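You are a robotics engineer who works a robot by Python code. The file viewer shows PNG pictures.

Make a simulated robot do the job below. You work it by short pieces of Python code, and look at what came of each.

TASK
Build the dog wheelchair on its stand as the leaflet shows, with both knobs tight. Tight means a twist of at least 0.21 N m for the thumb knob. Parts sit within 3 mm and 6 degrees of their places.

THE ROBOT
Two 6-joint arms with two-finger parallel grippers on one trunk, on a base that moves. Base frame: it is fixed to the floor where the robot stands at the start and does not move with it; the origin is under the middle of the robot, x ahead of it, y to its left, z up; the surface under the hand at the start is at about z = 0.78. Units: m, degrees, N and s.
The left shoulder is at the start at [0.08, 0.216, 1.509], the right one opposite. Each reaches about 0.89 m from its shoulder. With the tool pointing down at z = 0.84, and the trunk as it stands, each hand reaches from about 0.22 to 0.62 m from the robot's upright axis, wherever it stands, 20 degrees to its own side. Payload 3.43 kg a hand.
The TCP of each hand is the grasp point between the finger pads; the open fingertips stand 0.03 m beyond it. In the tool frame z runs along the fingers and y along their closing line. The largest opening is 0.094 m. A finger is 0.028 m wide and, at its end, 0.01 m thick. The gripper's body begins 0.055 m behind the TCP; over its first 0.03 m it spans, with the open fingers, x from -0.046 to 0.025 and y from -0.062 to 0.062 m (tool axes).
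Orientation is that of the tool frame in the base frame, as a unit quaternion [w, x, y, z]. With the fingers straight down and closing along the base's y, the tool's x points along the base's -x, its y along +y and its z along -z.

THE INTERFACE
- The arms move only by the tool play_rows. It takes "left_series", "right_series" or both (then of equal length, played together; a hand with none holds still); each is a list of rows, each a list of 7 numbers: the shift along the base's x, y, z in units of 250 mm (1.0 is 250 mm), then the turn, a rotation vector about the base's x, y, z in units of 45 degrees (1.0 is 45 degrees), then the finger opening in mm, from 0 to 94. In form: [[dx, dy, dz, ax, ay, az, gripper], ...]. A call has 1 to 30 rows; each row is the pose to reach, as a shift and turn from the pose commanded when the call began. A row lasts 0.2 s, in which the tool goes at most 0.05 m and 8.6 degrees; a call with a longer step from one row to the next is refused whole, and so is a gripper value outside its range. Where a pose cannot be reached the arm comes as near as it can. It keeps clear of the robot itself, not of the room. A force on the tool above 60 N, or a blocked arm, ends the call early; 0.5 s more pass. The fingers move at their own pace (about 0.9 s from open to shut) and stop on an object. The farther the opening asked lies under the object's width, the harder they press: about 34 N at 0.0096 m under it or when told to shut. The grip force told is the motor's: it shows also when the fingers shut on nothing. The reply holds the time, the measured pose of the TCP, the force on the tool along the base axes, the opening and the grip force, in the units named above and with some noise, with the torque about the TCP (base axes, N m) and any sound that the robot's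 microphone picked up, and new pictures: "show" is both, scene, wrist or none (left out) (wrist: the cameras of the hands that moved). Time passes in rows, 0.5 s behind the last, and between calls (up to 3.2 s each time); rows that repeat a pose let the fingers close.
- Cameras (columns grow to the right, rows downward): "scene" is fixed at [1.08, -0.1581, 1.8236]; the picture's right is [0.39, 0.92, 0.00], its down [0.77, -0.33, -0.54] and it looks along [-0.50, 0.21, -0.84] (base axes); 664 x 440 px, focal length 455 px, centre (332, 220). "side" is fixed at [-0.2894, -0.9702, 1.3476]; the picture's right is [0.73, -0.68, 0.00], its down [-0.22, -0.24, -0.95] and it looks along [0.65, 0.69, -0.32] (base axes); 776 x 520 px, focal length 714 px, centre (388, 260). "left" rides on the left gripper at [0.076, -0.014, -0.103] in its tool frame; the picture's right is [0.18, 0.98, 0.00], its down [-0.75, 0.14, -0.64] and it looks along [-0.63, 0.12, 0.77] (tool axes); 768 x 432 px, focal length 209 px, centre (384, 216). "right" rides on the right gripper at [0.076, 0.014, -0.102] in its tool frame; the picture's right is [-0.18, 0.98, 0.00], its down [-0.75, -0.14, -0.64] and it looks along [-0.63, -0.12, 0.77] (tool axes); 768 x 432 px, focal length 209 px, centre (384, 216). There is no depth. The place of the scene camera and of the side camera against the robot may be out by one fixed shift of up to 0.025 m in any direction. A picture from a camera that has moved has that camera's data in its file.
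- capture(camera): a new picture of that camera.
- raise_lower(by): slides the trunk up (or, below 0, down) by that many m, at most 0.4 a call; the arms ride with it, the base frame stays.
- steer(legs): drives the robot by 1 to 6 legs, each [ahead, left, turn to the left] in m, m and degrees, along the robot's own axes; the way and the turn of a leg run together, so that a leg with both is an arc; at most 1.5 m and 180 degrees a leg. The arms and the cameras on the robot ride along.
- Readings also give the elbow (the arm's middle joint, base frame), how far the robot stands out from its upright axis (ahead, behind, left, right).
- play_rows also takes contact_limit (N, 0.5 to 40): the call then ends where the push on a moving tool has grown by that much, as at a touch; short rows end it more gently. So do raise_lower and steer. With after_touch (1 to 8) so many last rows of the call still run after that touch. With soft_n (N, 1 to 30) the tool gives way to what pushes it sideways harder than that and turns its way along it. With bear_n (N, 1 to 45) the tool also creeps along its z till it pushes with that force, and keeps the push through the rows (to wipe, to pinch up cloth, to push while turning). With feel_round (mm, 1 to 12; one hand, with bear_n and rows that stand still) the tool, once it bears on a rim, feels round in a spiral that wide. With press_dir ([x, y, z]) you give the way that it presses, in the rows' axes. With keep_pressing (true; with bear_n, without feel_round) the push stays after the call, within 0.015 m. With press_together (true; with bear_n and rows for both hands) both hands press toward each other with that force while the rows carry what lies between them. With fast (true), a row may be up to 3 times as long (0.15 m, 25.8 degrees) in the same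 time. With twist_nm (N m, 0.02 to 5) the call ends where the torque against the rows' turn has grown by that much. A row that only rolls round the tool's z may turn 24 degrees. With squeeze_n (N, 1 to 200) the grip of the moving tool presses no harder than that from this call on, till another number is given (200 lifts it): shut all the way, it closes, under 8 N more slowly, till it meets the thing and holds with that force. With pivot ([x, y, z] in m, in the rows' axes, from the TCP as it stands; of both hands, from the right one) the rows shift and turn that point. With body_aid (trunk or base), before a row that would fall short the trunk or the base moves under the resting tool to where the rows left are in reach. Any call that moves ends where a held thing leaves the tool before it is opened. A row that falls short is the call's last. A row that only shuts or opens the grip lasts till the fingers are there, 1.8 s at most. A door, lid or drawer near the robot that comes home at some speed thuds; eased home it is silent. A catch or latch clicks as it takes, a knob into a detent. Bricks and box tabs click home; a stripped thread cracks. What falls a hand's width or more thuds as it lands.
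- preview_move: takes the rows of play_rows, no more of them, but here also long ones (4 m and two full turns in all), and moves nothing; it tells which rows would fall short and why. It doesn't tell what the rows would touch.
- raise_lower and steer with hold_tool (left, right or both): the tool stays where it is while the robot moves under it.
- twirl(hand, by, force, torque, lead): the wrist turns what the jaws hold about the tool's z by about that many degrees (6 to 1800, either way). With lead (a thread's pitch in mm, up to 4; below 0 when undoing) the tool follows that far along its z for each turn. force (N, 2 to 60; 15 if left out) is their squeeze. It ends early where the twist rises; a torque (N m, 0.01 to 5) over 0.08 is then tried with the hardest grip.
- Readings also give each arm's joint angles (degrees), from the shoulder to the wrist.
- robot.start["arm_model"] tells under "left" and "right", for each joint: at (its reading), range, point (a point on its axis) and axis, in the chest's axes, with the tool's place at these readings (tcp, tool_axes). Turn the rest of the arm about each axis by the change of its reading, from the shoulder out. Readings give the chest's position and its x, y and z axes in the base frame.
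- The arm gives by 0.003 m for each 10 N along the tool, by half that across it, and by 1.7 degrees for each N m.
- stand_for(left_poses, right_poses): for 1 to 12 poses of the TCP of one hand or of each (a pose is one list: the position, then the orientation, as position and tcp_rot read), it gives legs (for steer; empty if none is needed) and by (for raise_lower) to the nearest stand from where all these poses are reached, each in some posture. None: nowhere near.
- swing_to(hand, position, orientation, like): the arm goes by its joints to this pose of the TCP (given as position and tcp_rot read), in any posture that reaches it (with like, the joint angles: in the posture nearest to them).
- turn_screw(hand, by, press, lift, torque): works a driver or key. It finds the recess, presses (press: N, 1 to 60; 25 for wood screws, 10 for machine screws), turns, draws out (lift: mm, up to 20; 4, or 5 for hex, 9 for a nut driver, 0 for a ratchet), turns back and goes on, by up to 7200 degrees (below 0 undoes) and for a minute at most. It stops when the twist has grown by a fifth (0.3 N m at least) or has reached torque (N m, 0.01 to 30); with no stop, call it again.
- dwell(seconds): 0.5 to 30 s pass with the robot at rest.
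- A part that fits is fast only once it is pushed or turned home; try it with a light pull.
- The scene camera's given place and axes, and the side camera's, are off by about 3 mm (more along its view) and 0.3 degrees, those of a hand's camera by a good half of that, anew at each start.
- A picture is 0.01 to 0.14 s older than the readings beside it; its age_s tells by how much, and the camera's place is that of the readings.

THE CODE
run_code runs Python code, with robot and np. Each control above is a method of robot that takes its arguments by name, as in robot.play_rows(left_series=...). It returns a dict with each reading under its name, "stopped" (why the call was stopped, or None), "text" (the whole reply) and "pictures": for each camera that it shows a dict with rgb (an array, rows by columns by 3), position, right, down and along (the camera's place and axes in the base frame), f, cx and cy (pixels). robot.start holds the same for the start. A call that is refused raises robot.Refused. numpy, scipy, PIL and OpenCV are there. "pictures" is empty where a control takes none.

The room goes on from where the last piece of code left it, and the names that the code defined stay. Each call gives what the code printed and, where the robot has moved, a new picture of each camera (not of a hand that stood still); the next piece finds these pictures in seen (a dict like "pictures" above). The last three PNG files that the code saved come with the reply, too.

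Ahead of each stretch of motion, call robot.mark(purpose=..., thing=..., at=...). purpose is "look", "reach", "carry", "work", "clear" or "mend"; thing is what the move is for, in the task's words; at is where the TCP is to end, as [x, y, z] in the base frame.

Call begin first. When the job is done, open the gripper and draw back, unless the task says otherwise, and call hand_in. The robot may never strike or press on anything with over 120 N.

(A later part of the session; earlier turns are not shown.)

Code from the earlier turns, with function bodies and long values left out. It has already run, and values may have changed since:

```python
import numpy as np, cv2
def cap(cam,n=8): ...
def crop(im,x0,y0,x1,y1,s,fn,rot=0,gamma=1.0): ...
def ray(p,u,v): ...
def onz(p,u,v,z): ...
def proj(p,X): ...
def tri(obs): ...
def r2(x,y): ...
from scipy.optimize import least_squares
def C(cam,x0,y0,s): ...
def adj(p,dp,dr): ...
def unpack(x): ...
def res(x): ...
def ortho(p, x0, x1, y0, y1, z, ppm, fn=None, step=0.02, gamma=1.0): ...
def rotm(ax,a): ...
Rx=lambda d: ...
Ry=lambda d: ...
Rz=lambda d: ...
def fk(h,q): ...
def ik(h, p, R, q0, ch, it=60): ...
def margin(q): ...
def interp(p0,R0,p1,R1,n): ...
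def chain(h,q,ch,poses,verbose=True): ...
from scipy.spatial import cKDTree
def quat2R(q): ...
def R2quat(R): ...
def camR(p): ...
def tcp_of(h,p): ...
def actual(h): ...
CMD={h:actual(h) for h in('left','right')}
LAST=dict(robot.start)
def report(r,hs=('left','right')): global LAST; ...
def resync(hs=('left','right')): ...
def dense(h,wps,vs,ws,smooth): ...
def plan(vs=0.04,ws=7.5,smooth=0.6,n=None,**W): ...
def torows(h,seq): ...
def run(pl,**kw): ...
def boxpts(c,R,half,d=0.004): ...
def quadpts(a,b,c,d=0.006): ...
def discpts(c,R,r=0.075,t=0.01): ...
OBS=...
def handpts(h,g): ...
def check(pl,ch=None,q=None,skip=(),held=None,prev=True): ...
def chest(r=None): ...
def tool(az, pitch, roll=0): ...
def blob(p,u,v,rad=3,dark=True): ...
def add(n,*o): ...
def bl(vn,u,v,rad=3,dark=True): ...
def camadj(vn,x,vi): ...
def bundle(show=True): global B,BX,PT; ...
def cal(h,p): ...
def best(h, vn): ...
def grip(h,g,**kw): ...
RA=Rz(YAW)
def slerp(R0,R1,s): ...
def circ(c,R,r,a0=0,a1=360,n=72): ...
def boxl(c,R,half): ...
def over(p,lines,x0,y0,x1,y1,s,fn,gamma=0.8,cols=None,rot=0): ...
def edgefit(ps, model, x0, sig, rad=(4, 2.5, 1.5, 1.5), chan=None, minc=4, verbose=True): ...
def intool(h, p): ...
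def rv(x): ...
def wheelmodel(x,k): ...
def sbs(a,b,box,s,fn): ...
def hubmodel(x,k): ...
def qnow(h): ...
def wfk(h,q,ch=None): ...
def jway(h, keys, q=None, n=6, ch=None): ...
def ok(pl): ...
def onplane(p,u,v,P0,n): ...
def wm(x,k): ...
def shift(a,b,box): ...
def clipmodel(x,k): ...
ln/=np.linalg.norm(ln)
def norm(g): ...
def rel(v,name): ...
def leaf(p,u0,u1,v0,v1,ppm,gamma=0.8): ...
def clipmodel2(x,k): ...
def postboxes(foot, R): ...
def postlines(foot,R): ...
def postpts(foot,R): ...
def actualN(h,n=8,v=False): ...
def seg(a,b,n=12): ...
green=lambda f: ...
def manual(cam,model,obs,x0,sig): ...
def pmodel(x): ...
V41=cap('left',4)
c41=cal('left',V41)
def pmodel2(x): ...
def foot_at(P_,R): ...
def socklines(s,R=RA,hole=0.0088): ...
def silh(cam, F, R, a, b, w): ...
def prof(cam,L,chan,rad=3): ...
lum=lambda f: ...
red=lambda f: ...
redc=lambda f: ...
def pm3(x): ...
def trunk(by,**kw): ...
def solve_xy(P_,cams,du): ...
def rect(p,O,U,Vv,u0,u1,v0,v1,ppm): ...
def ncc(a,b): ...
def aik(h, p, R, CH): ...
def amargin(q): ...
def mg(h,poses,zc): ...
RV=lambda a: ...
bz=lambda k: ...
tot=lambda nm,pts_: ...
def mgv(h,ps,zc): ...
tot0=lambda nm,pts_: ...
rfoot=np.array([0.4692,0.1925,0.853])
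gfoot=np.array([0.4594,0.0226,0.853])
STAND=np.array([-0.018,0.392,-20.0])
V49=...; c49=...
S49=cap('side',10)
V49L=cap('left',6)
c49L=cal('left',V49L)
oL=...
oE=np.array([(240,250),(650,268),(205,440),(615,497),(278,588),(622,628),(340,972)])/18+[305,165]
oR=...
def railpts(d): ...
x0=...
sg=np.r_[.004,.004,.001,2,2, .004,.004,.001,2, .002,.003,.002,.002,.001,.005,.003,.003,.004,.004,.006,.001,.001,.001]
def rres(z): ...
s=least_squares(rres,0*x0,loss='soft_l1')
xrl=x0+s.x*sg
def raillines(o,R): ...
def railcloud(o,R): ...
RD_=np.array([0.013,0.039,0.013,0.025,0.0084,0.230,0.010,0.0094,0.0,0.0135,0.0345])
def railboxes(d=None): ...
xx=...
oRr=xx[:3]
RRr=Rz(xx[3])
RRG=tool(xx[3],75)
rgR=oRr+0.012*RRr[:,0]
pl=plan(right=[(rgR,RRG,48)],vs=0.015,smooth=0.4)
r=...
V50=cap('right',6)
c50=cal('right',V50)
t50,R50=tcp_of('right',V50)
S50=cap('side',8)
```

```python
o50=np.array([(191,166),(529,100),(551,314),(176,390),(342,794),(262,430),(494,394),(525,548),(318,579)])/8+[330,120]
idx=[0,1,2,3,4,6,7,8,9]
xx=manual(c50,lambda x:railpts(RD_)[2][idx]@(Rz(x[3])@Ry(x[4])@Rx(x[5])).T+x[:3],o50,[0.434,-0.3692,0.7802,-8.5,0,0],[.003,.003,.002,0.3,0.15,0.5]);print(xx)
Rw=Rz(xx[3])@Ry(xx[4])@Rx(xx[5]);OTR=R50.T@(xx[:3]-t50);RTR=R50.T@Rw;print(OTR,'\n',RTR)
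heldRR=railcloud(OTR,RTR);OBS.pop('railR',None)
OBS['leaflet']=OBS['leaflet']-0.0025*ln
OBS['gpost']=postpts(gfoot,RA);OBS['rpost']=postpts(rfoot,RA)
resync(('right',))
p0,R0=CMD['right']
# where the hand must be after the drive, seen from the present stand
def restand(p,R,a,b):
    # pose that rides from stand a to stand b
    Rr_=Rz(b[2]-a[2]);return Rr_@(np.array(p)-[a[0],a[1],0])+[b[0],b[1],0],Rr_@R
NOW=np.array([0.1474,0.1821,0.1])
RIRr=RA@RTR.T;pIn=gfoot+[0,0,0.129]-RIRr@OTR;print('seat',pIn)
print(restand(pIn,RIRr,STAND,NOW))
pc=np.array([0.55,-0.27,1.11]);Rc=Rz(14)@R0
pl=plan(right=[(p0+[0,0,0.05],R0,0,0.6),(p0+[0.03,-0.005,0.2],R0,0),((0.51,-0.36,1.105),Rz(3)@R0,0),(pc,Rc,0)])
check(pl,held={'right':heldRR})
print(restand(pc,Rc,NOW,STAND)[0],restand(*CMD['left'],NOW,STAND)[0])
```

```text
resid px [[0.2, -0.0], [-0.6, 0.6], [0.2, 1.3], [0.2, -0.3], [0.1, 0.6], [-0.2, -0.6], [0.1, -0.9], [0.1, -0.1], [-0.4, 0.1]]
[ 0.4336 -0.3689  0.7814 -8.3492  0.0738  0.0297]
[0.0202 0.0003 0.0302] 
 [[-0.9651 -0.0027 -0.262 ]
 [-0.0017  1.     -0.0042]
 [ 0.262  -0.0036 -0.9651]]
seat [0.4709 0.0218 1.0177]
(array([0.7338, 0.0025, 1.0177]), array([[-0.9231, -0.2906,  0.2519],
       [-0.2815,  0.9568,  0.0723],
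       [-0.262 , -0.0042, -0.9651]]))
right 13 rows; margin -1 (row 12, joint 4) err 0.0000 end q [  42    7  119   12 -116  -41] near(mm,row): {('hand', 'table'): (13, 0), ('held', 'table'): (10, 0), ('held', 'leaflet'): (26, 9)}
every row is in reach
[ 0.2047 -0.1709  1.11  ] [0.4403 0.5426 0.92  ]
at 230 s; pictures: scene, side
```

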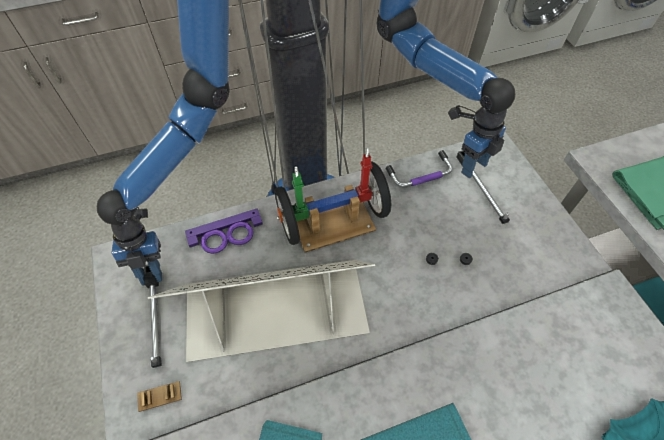

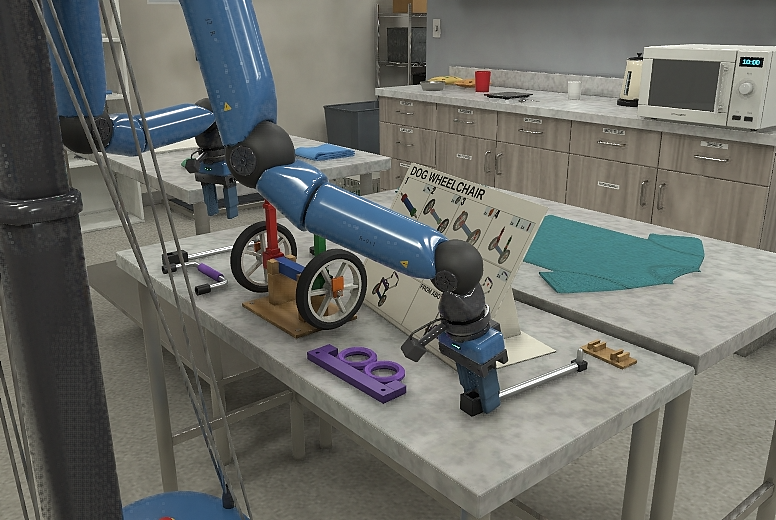

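```python
pc=np.array([0.62,-0.21,1.11]);Rc=Rz(18)@Rz(-8.3)@Ry(-5)@Rz(8.3)@R0
RLm=tool(-3.3,86)
lp,lR=restand((0.465,0.25,1.075),RLm,STAND,NOW);print(lp)
pl=plan(right=[(p0+[0,0,0.05],R0,0,0.6),(p0+[0.04,-0.012,0.2],R0,0),((0.54,-0.37,1.11),Ry(-5)@R0,0),(pc,Rc,0)],left=[(lp,lR,40,0.5)])
check(pl,held={'right':heldRR})
# sweep of both hands during the drive
tr_={k:cKDTree(v) for k,v in OBS.items()}
for h,P0,R0_,X in(('right',pc,Rc,np.r_[heldRR,handpts('right',27)]),('left',lp,lR,handpts('left',40))):
    m={}
    for s_ in np.linspace(0,1,21):
        p,R=restand(P0,R0_,NOW,NOW+(STAND-NOW)*s_)
        for k,t in tr_.items(): m[k]=min(m.get(k,9),t.query(X@R.T+p)[0].min())
    print(h,p,{k:round(v*1000) for k,v in m.items() if v<0.08})
print(robot.steer.__doc__)
```

```text
[0.6498 0.2147 1.075 ]
right 19 rows; margin 6 (row 14, joint 4) err 0.0000 end q [  30    9  116   13 -109  -34] near(mm,row): {('hand', 'table'): (11, 0), ('held', 'table'): (8, 0)}
left 19 rows; margin 1 (row 18, joint 4) err 0.0000 end q [ -25   18   99   -3 -114   40] near(mm,row): {}
every row is in reach
right [ 0.2911 -0.1386  1.11  ] {'leaflet': 37}
left [0.465 0.25  1.075] {'rpost': 24}
None
at 230 s; pictures: scene, side
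```

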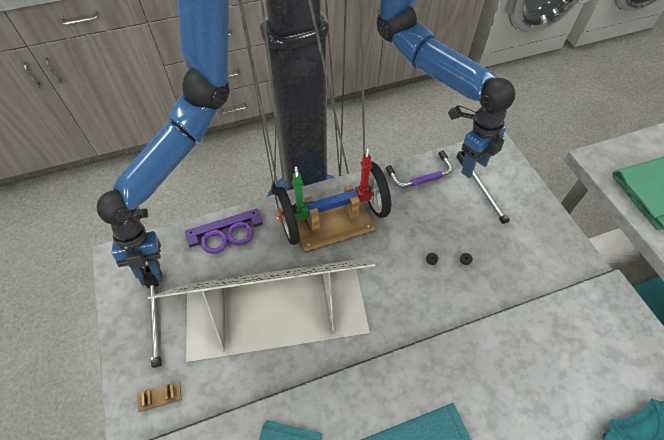

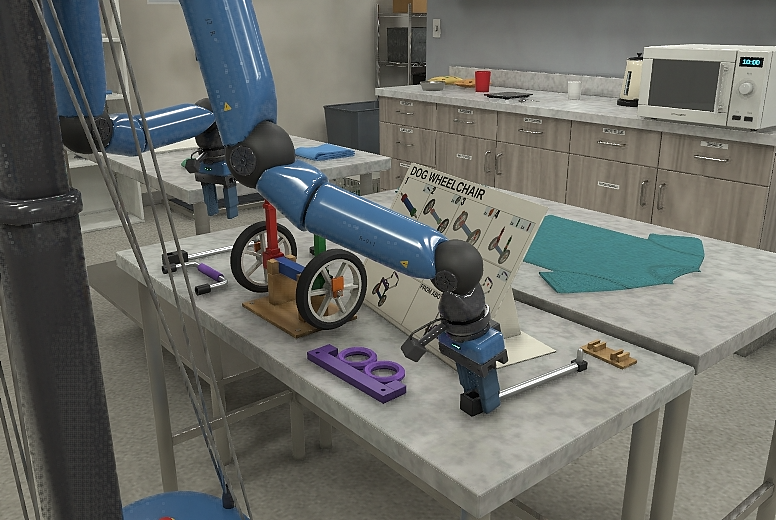

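```python
RLm=Rx(-0)@tool(-3.3,80)
lp,lR=restand((0.46,0.255,1.078),RLm,STAND,NOW)
pl=plan(right=[(p0+[0,0,0.05],R0,0,0.6),(p0+[0.04,-0.012,0.2],R0,0),((0.54,-0.37,1.11),Ry(-5)@R0,0),(pc,Rc,0)],left=[(lp,lR,40,0.5)])
check(pl,held={'right':heldRR},prev=False)
def leg_to(T):
    b=np.array(LAST['robot x, y, heading'],float);th=np.radians(T[2]-b[2]);D=(Rz(-b[2])@np.r_[T[:2]-b[:2],0])[:2]
    V=np.eye(2) if abs(th)<1e-4 else np.array([[np.sin(th),-(1-np.cos(th))],[1-np.cos(th),np.sin(th)]])/th
    return [*map(float,np.linalg.solve(V,D)),float(T[2]-b[2])]
if ok(pl):
    robot.mark(purpose='carry',thing='right rail',at=[float(v) for v in pIn])
    r=run(pl)
    V51=cap('right',4)
    print('rail in hand shift',shift(V50,V51,(360,160,402,200)))
    if not r['stopped']:
        print(leg_to(STAND))
        r=robot.steer(legs=[leg_to(STAND)]);LAST=r;resync();report(r)
```

```text
right 19 rows; margin 6 (row 14, joint 4) err 0.0000 end q [  30    9  116   13 -109  -34] near(mm,row): {('hand', 'table'): (11, 0), ('held', 'table'): (8, 0)}
left 19 rows; margin 4 (row 18, joint 4) err 0.0000 end q [ -27   15  103   -7 -111   40] near(mm,row): {}
every row is in reach
stopped: None | t 233.9 | base [0.1474, 0.1821, 0.1] chest z 1.5026
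 right: at [ 0.6193 -0.2109  1.1077] cmd-act mm [0.7 0.9 2.3] deg [-0.1 -0.  -0.1] F [0.9, 0.2, -1.1] T [0.0, 0.07, -0.01] w 0.0274 gf 34.2 q [  30    8    0  116   13 -109  -34]
 left: at [0.6432 0.2178 1.0783] cmd-act mm [ 0.2 -0.1 -0.3] deg [ 0.  0. -0.] F [-0.2, 0.6, 1.6] T [0.0, 0.0, 0.01] w 0.0406 gf 0.1 q [ -26   14    0  104   -7 -111   40]
  > left joints allow a turn about the tool's z of: [210.0, -130.0]
  > right joints allow a turn about the tool's z of: [200.0, -130.0]
rail in hand shift [0.01 0.09]
[-0.20020560043857605, 0.1790805114016964, -20.1]
stopped: None | t 236.2 | base [-0.0172, 0.3901, -19.7] chest z 1.5029
 left: at [0.4596 0.2543 1.0774] cmd-act mm [0. 0. 0.] deg [0. 0. 0.] F [0.6, 0.2, -0.4] T [0.01, -0.02, -0.02] w 0.0406 gf 0.0 q [ -26   14    0  104   -7 -111   40]
 right: at [ 0.2928 -0.1405  1.1067] cmd-act mm [0. 0. 0.] deg [0. 0. 0.] F [0.3, 0.5, -1.7] T [0.02, 0.08, 0.01] w 0.0274 gf 34.2 q [  30    8    0  116   13 -109  -34]
at 236 s; pictures: scene, right, left, side
```

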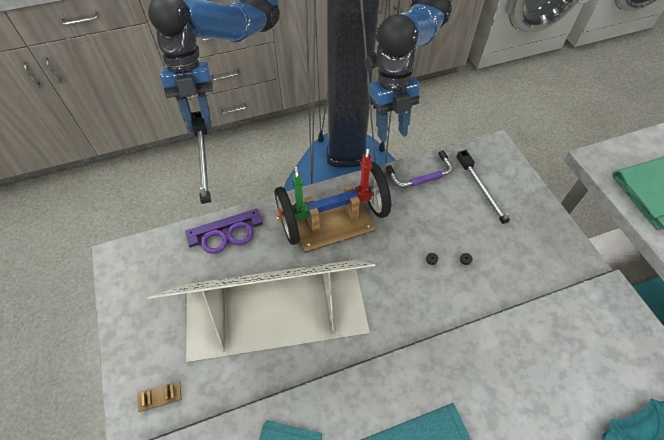

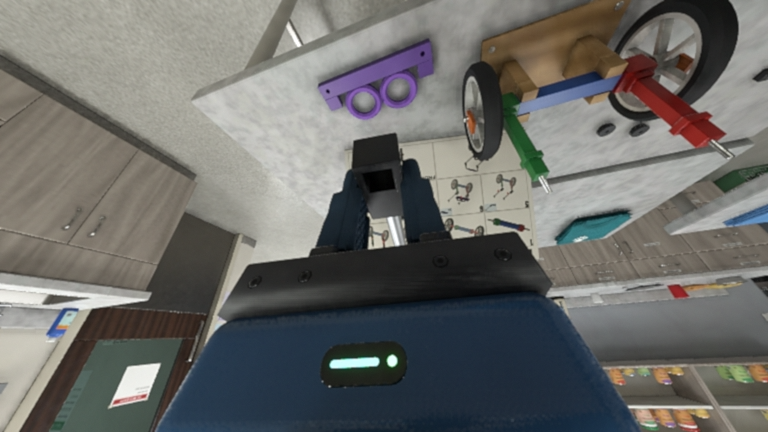

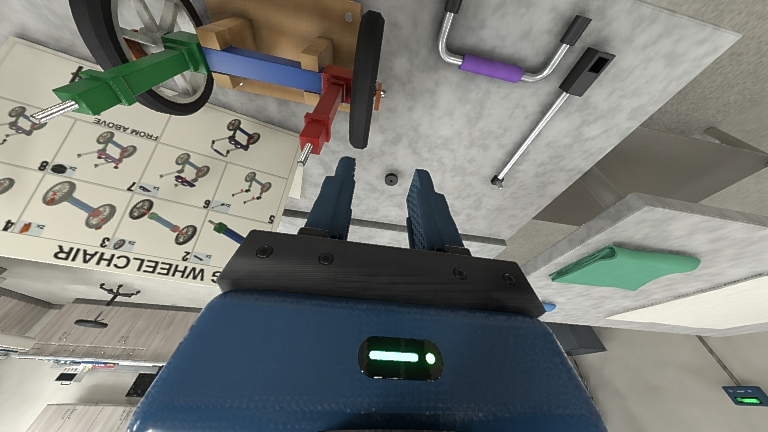

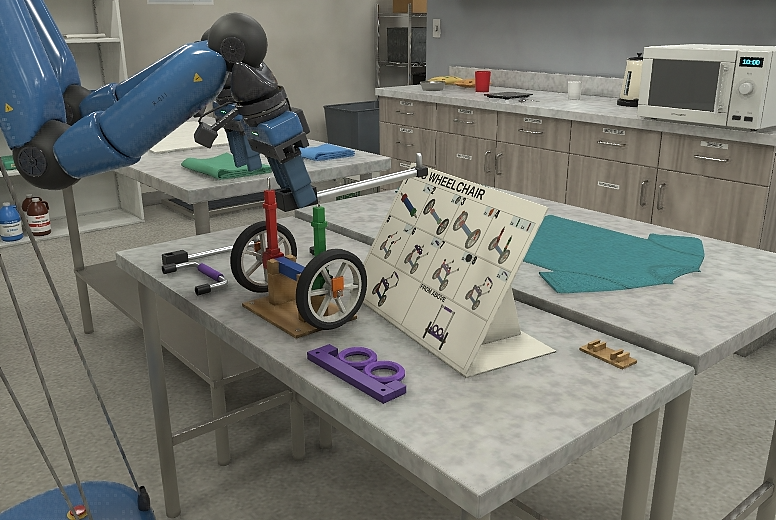

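```python
V52=cap('left',6);c52=cal('left',V52);S52=cap('side',8);C52=cap('scene',8);V52R=cap('right',6)
crop(V52,280,40,410,180,9,'g.png',gamma=0.7)
over(c52,postlines(rfoot,RA)+postlines(gfoot,RA),20,10,400,180,4,'g2.png')
over(cal('right',V52R),postlines(rfoot,RA)+postlines(gfoot,RA),440,20,760,200,5,'g3.png')
```

```text
at 236 s; pictures: g.png, g2.png, g3.png
```

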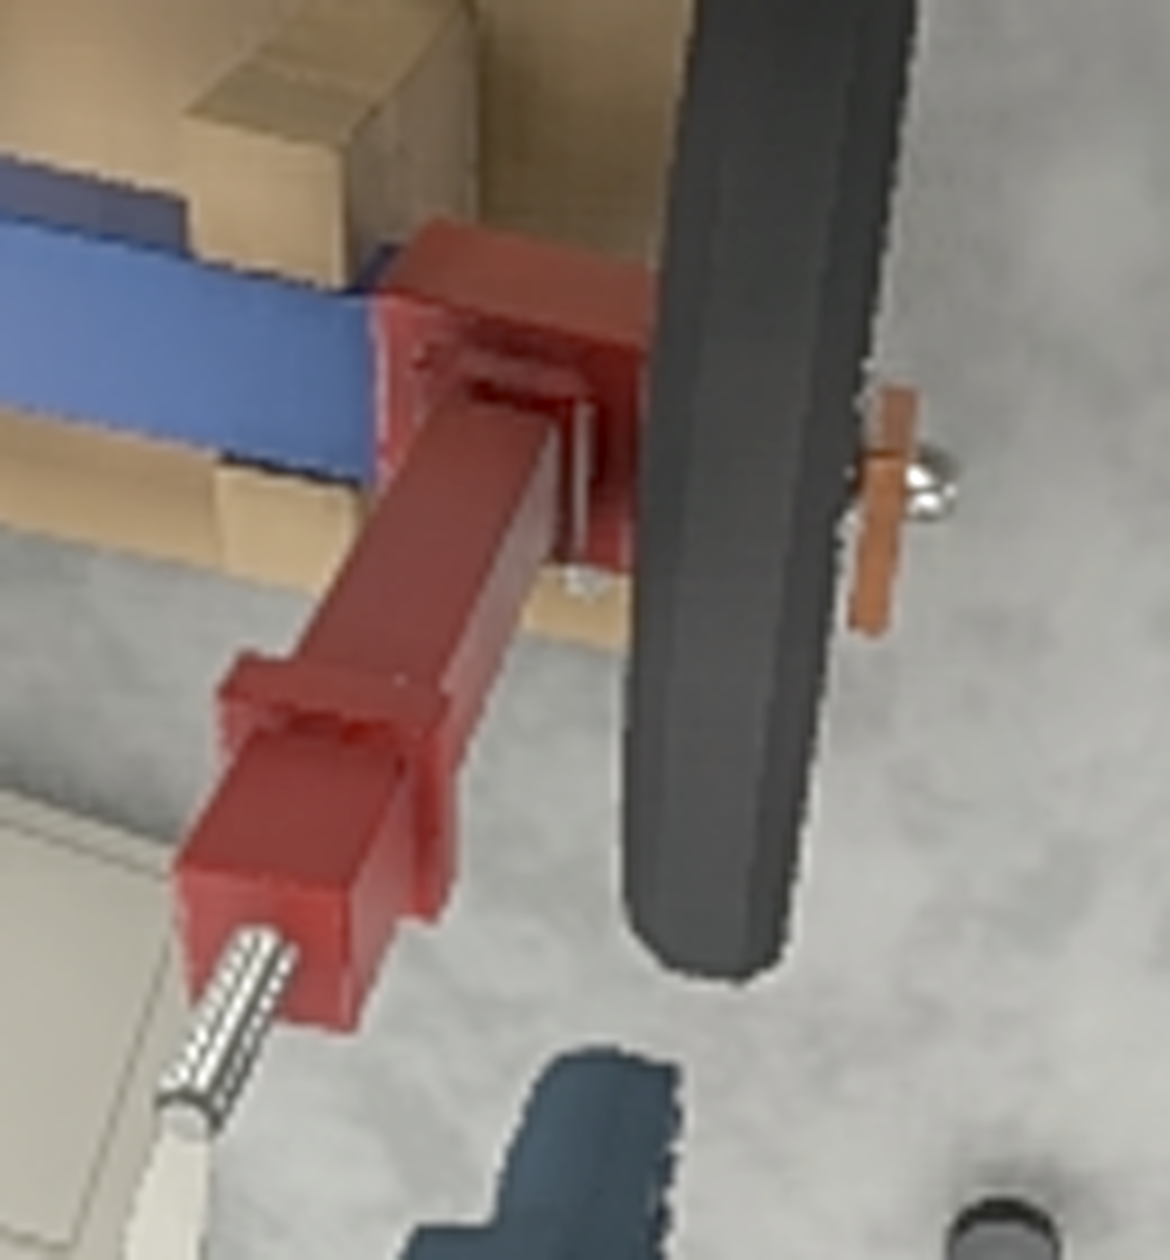

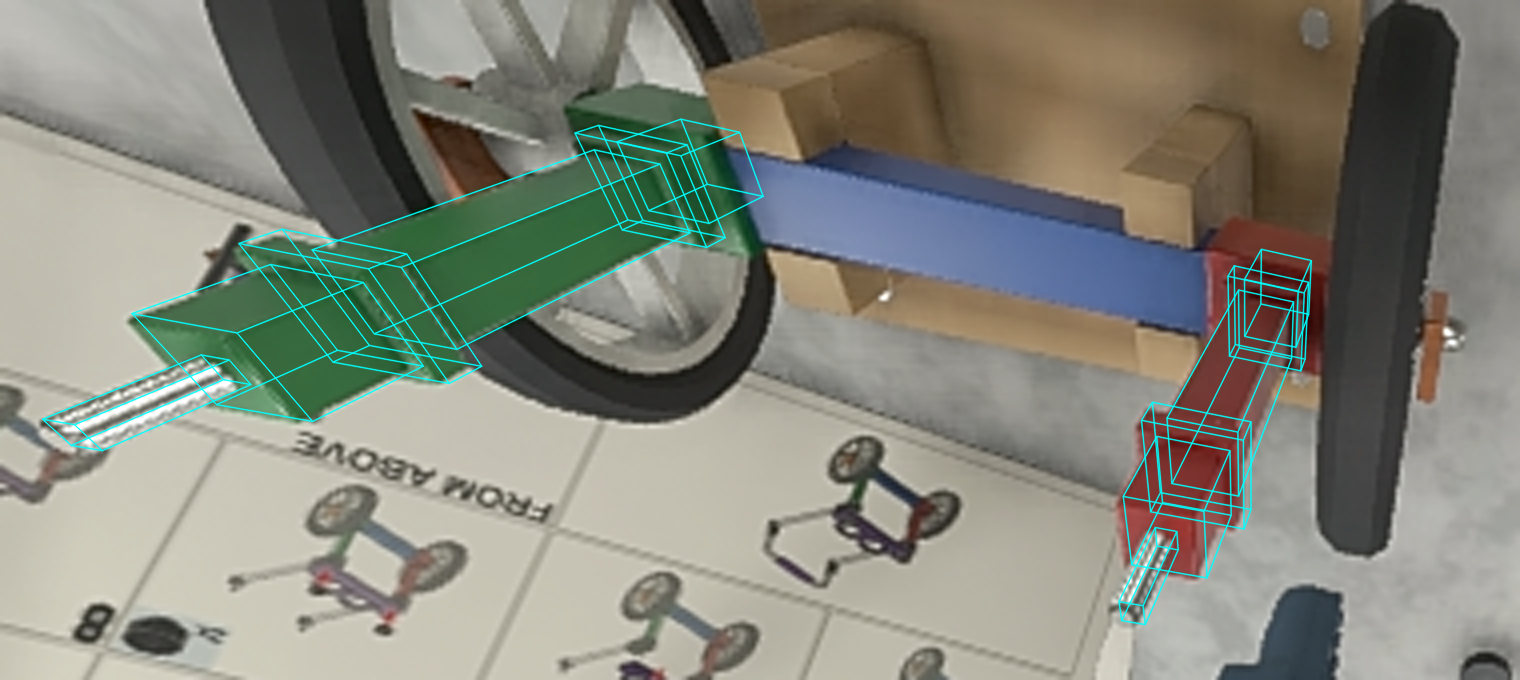

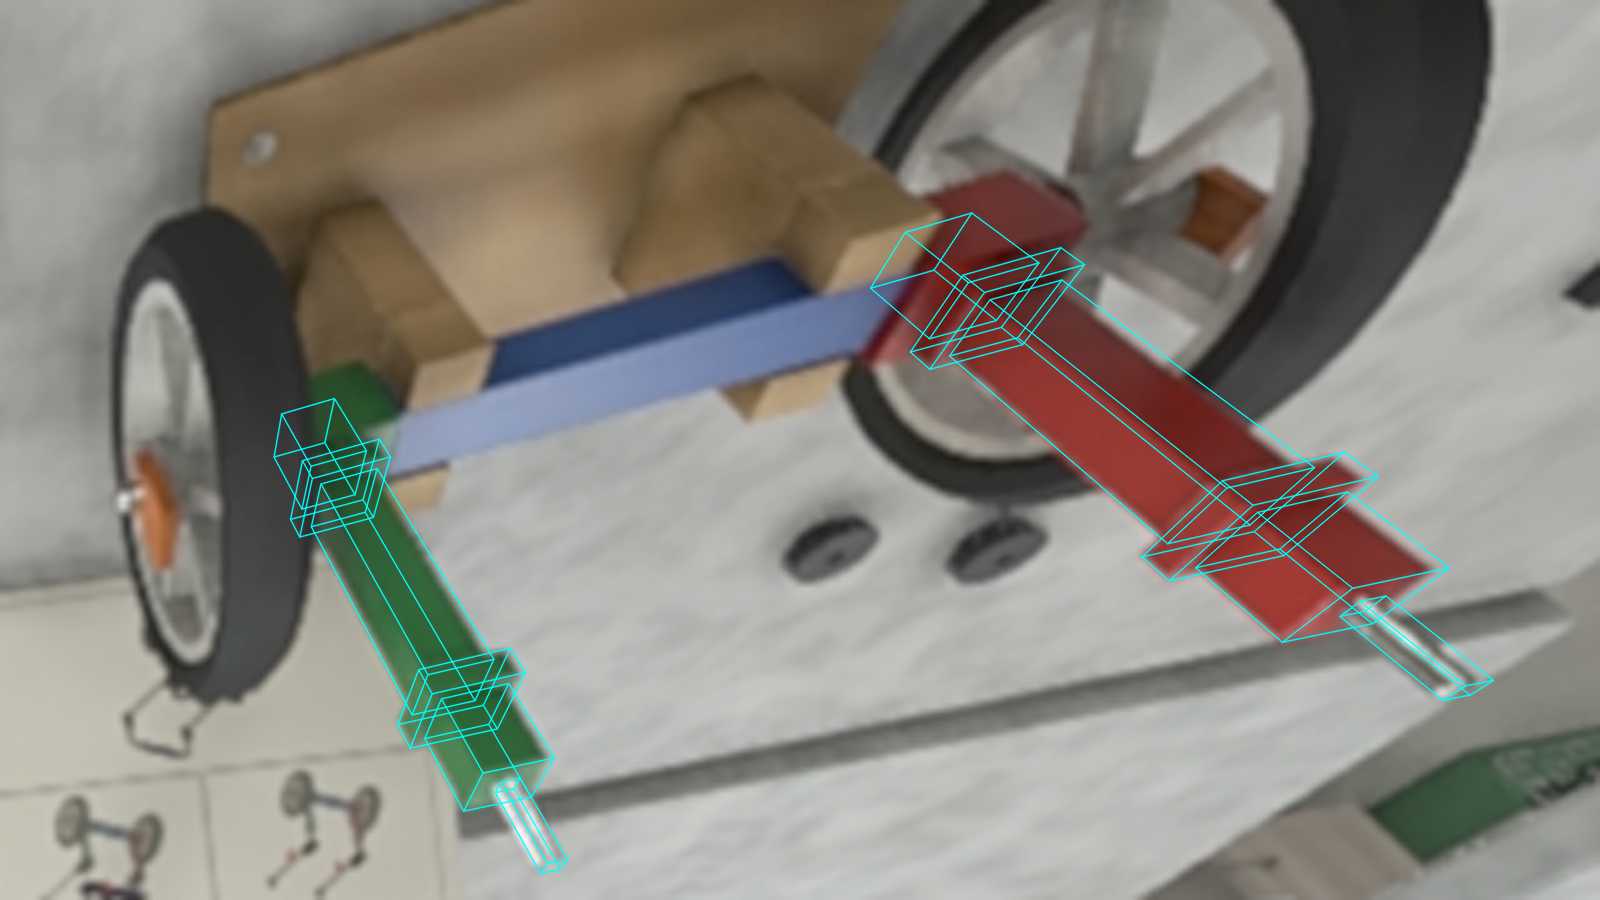

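```python
RLm=tool(-3.3,86)
pm_=np.array([0.4678,0.1918,1.0175])
robot.mark(purpose='mend',thing='red post',at=[float(v) for v in pm_])
pl=plan(left=[(pm_+[-0.003,0.004,0.058],tool(-3.3,84),36),(pm_+[0,0,0.03],RLm,36,0.7),(pm_,RLm,36,0.6)],vs=0.025,smooth=0.4)
check(pl)
r=run(pl)
V53=cap('left',6);c53=cal('left',V53)
over(c53,postlines(rfoot,RA),330,60,450,230,8,'g.png')
crop(V53,330,60,450,230,8,'g2.png',gamma=0.8)
```

```text
left 8 rows; margin 4 (row 0, joint 4) err 0.0000 end q [ -29   23   81   -3 -101   45] near(mm,row): {('hand', 'rpost'): (7, 7)}
every row is in reach
stopped: None | t 238.4 | base [-0.0174, 0.3904, -19.7] chest z 1.5031
 left: at [0.4665 0.1924 1.0195] cmd-act mm [ 1.3 -0.6 -2. ] deg [-0.   0.2  0.1] F [0.9, 0.4, -0.4] T [-0.01, 0.03, -0.02] w 0.0359 gf 0.0 q [ -29   23    0   81   -3 -101   45]
  > left joints allow a turn about the tool's z of: [210.0, -120.0]
at 238 s; pictures: scene, left, side, g.png, g2.png
```

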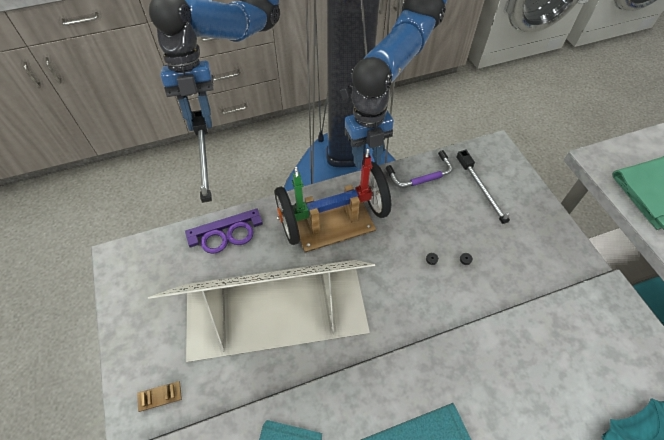

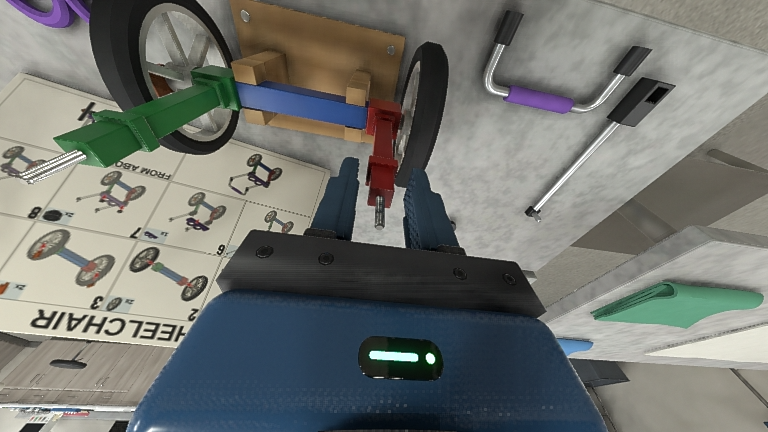

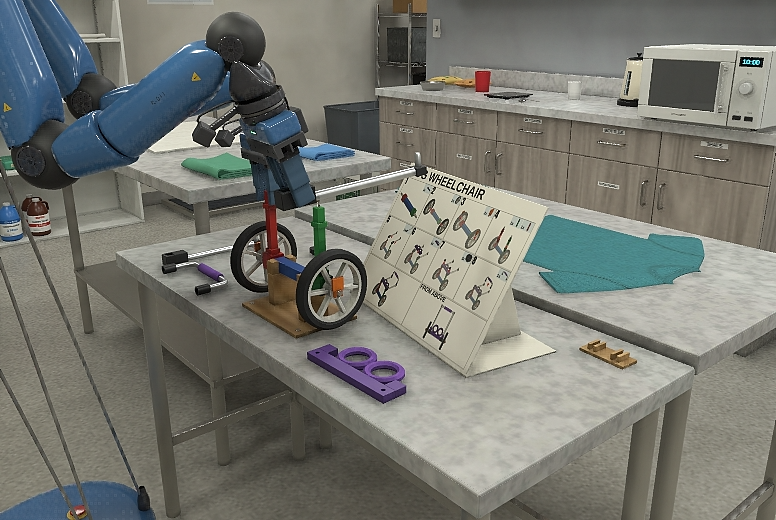

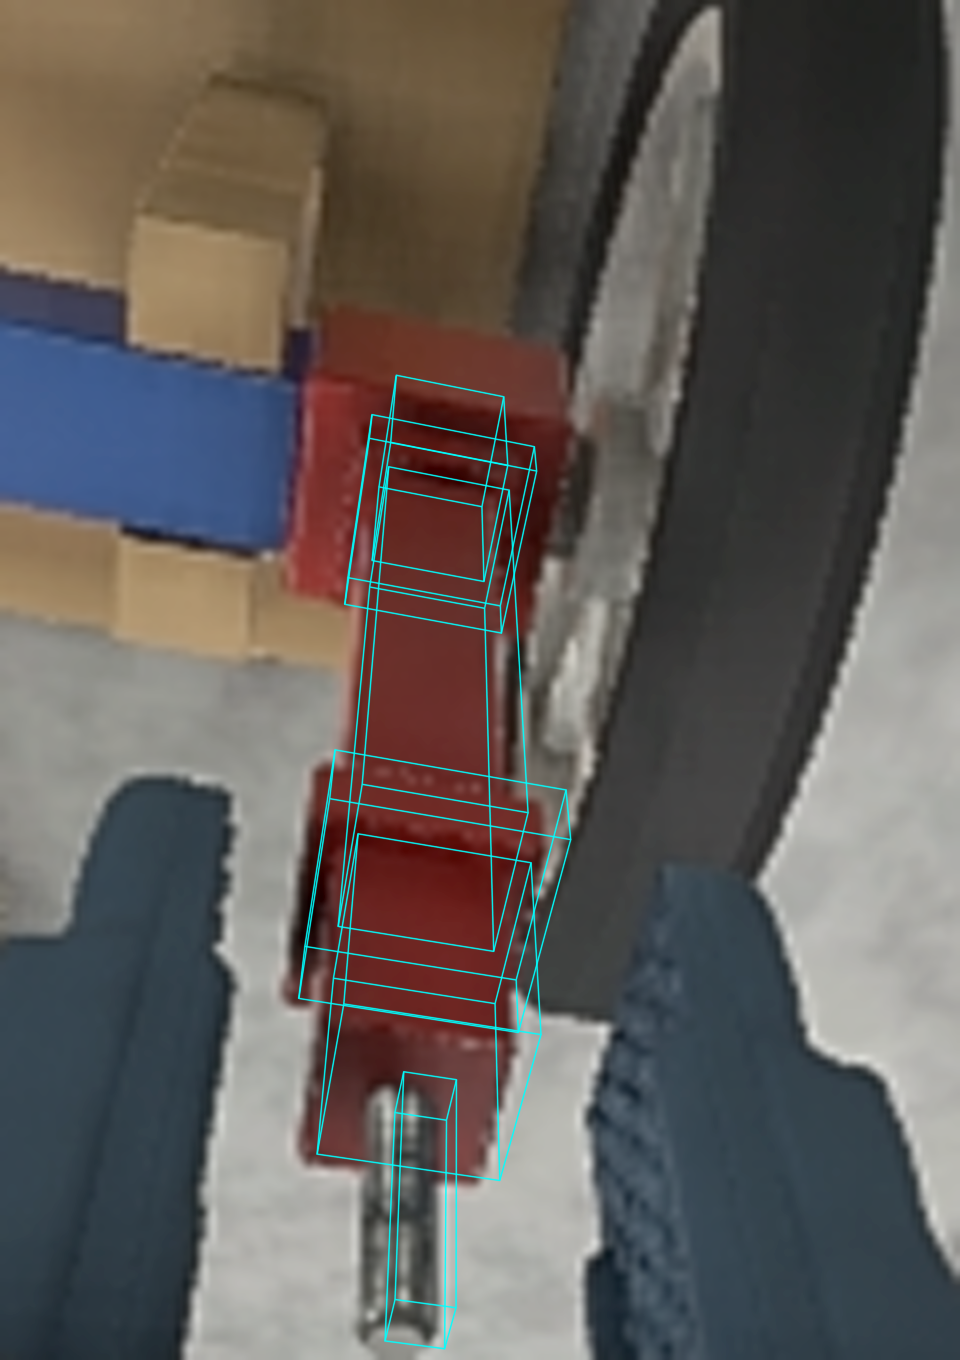

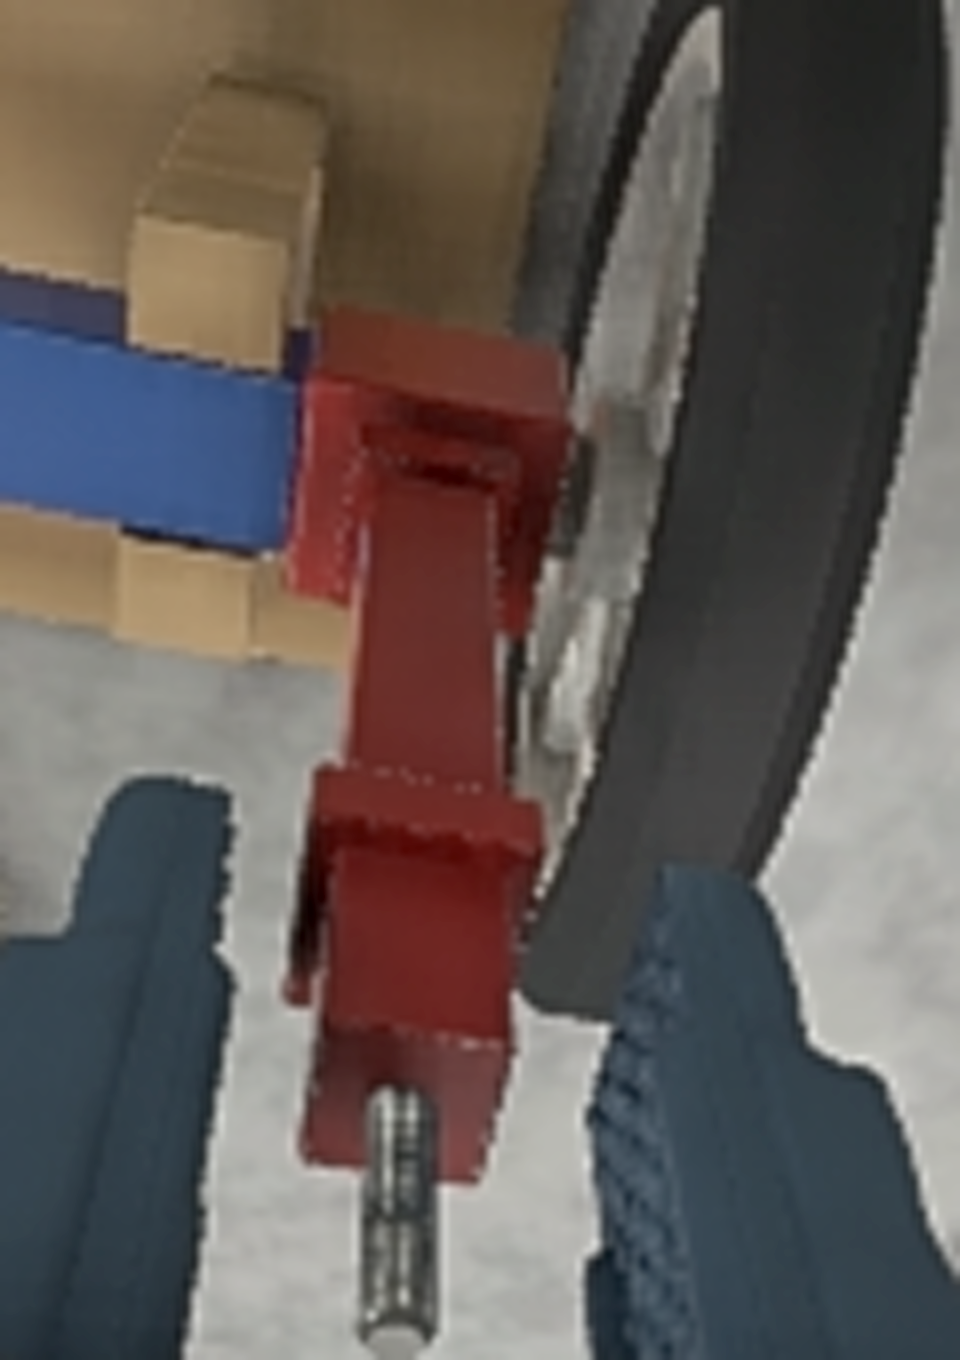

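```python
p0,R0=CMD['left'];p1=p0+[0,-0.0013,0]
robot.mark(purpose='mend',thing='red post',at=[float(v) for v in p1])
r=run({'left':[(p1,R0,26),(p1,R0,22),(p1,R0,0)]},squeeze_n=14)
S54=cap('side',8);V54=cap('left',4)
print('socket shift',shift(S52,S54,(260,254,275,270)),'collar',shift(S52,S54,(263,243,286,252)))
r=run({'left':[(p1+[0,0,z],R0,0) for z in(0.001,0.002,0.003,0.004,0.004,0.004)]},contact_limit=3.5)
S55=cap('side',8);V55=cap('left',4)
print('socket shift',shift(S54,S55,(260,257,275,270)),'collar',shift(S54,S55,(263,243,286,250)),'wheel',shift(S54,S55,(230,225,262,290)))
sbs(S54,S55,(240,195,305,290),11,'s.png');sbs(V54,V55,(340,80,430,240),7,'g.png')
```

```text
stopped: None | t 240.1 | base [-0.0174, 0.3904, -19.7] chest z 1.5031
 left: at [0.4675 0.1919 1.0186] cmd-act mm [ 0.3 -1.4 -1.1] deg [-0.   0.1  0.1] F [0.0, -0.2, 1.0] T [-0.05, 0.02, 0.02] w 0.0154 gf 12.3 q [ -29   23    0   81   -3 -101   45]
  > left joints allow a turn about the tool's z of: [210.0, -120.0]
  > heard: snap
socket shift [0.   0.01] collar [-0.02 -0.03]
stopped: stopped in row 3 (left hand): the force on the tool changed by as much as was asked; the commanded pose now lies on the row's line, as far along as the tool got | t 241.3 | base [-0.0174, 0.3904, -19.7] chest z 1.5031
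 left: at [0.467  0.1933 1.0179] cmd-act mm [ 0.8 -2.8  3.6] deg [0.1 0.1 0. ] F [0.3, 0.8, -0.1] T [0.01, 0.01, -0.01] w 0.0153 gf 11.5 q [ -29   23    0   81   -3 -101   45]
  > left joints allow a turn about the tool's z of: [210.0, -120.0]
  > stopped in row 3 (left hand): the force on the tool changed by as much as was asked; the commanded pose now lies on the row's line, as far along as the tool got
socket shift [-0.14  0.01] collar [-0.38  0.05] wheel [-0.35 -0.02]
at 241 s; pictures: scene, left, side, s.png, g.png
```

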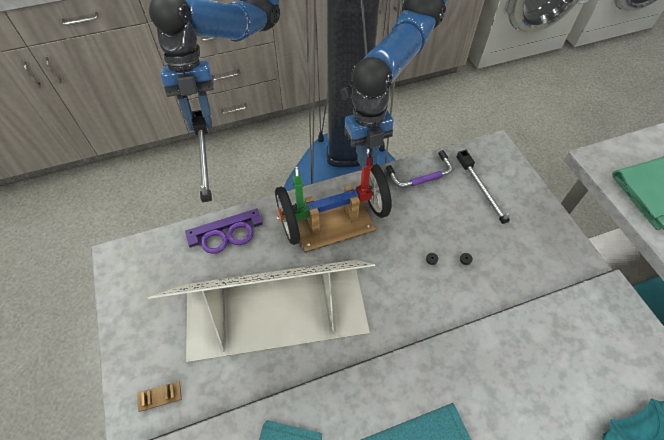

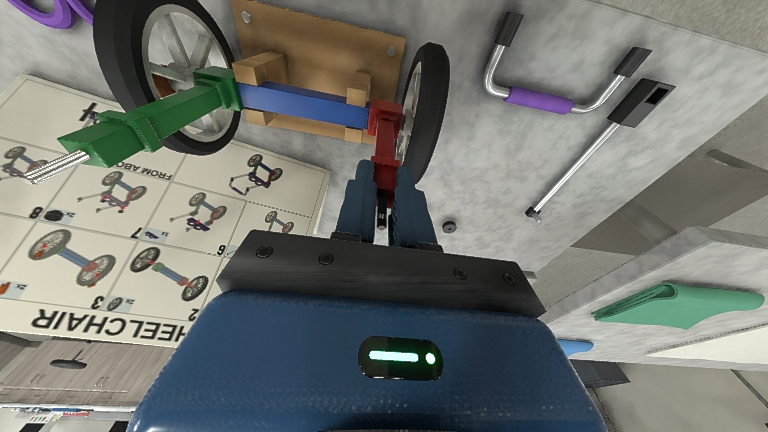

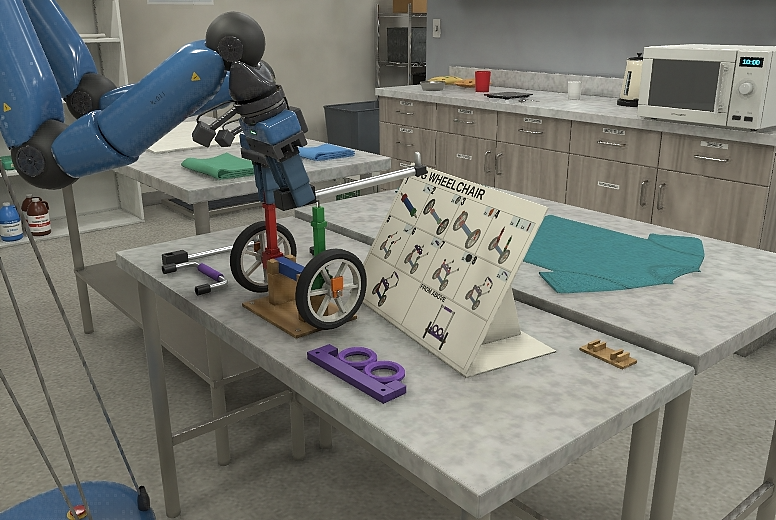

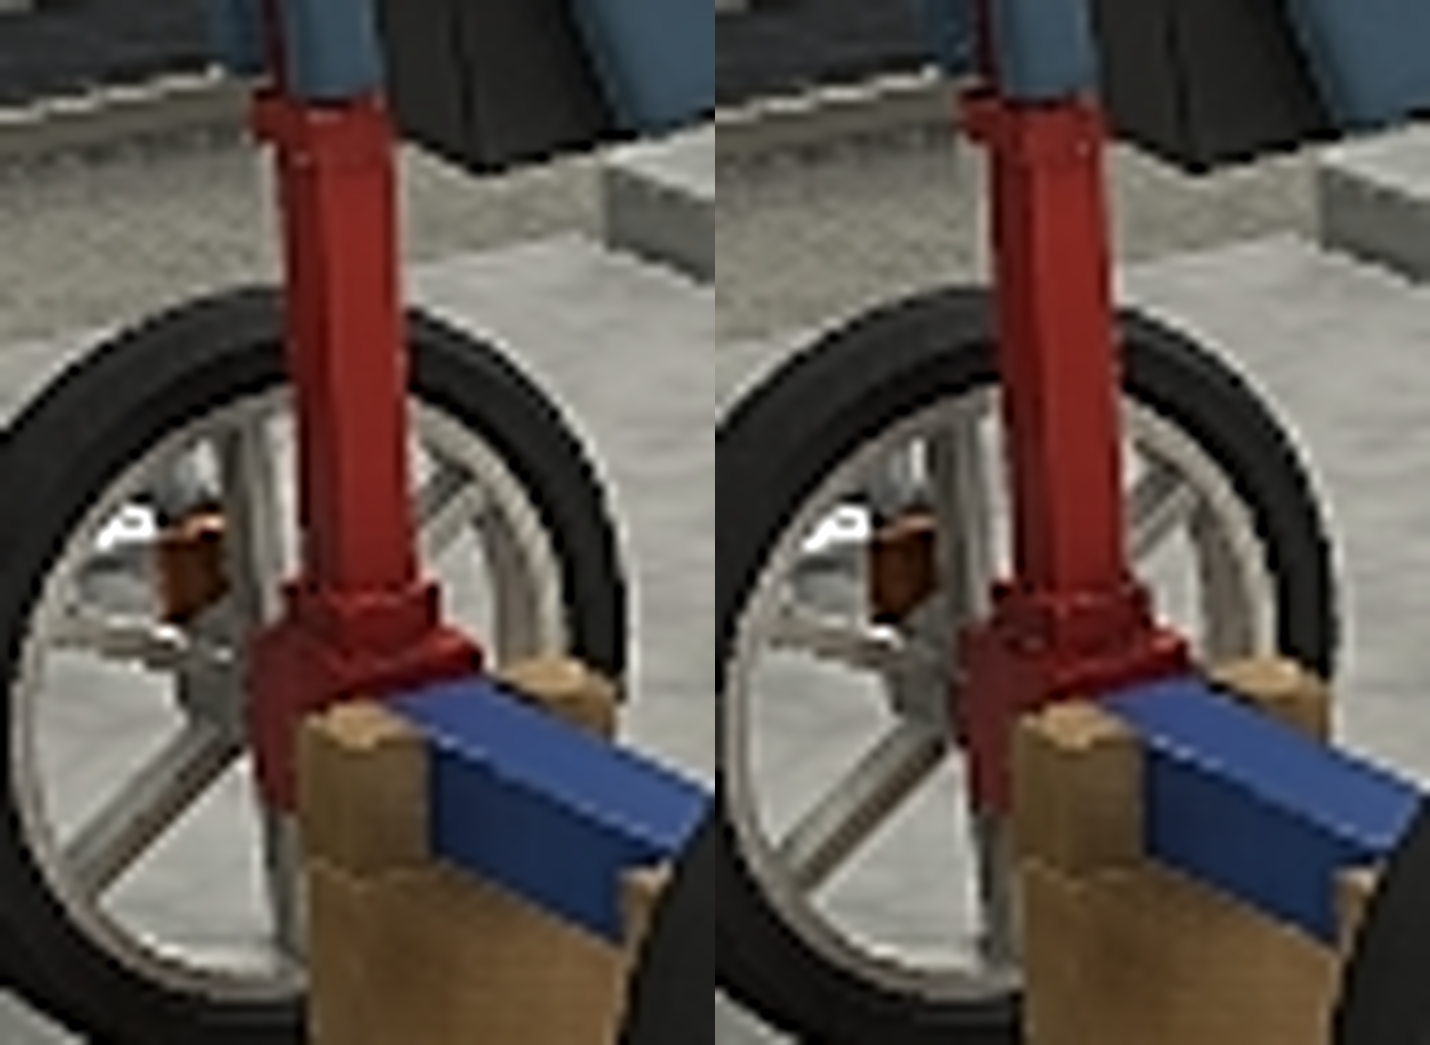

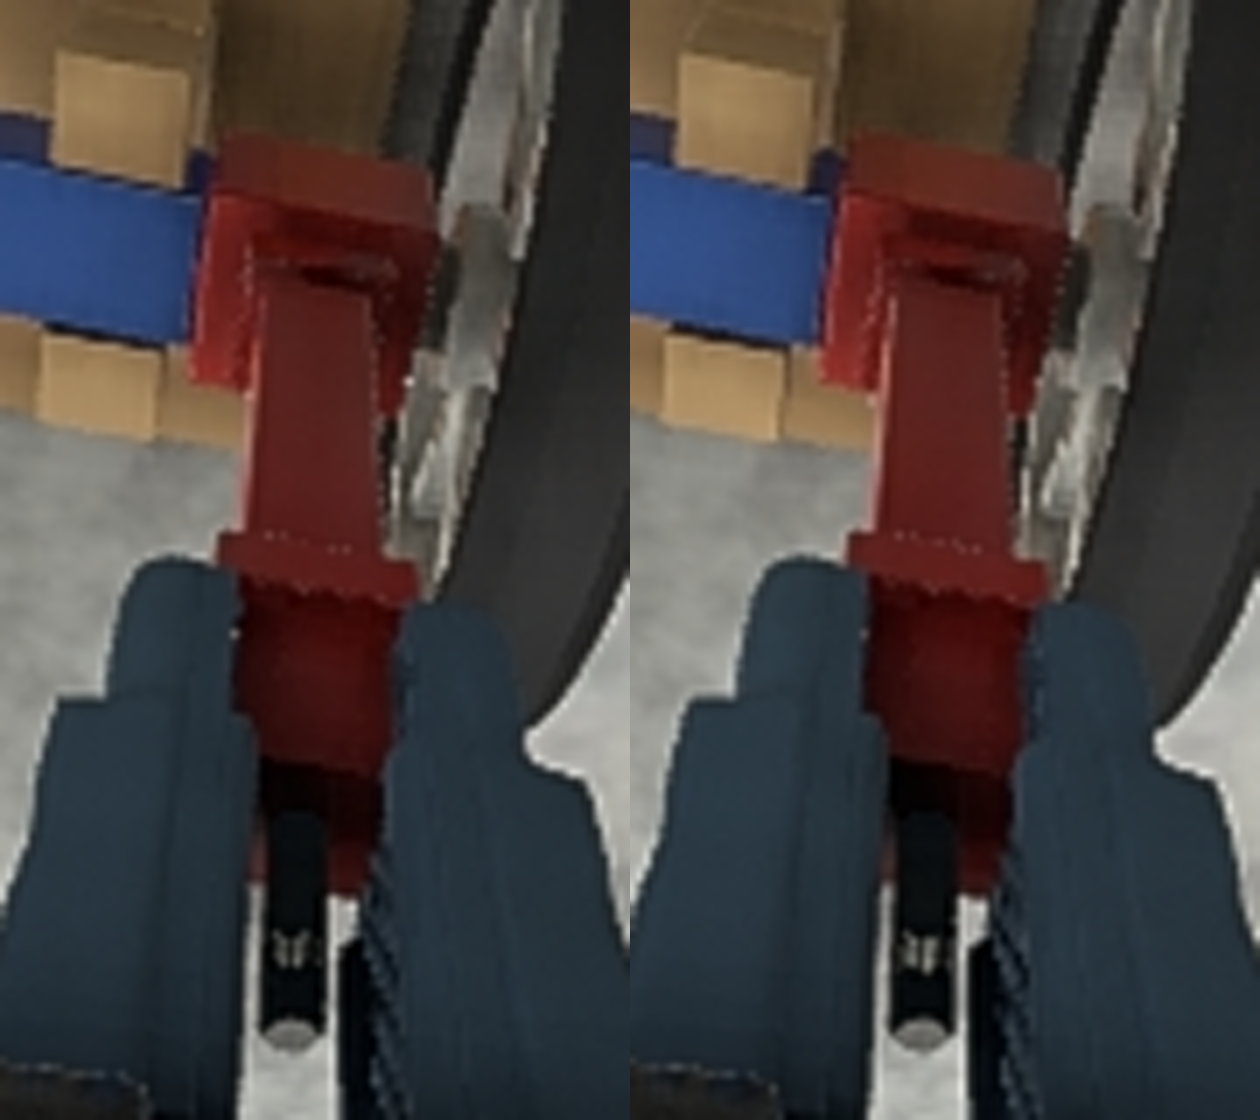

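```python
p0,R0=CMD['left']
robot.mark(purpose='mend',thing='red post',at=[float(v) for v in p0-[0,0,0.0025]])
r=run({'left':[(p0-[0,0,z],R0,0) for z in(0.0012,0.0025,0.0025)]})
robot.mark(purpose='clear',thing='red post',at=[float(v) for v in p0+[0,0,0.06]])
r=grip('left',40,squeeze_n=200)
```

```text
stopped: None | t 242.0 | base [-0.0174, 0.3904, -19.7] chest z 1.5022
 left: at [0.4671 0.1932 1.0179] cmd-act mm [-0.1  0.2 -2.5] deg [-0. -0.  0.] F [-1.0, 0.2, 3.5] T [0.03, 0.0, 0.01] w 0.0153 gf 11.5 q [ -29   23    0   81   -3 -101   45]
  > left joints allow a turn about the tool's z of: [210.0, -120.0]
stopped: None | t 243.0 | base [-0.0174, 0.3903, -19.7] chest z 1.503
 left: at [0.4647 0.1922 1.0161] cmd-act mm [ 2.3  1.2 -0.6] deg [-0.2 -0.1  0. ] F [-1.7, 0.7, -0.6] T [0.03, -0.01, 0.02] w 0.0402 gf 0.0 q [ -29   23    0   81   -3 -101   45]
  > left joints allow a turn about the tool's z of: [210.0, -120.0]
at 243 s; pictures: scene, left, side
```

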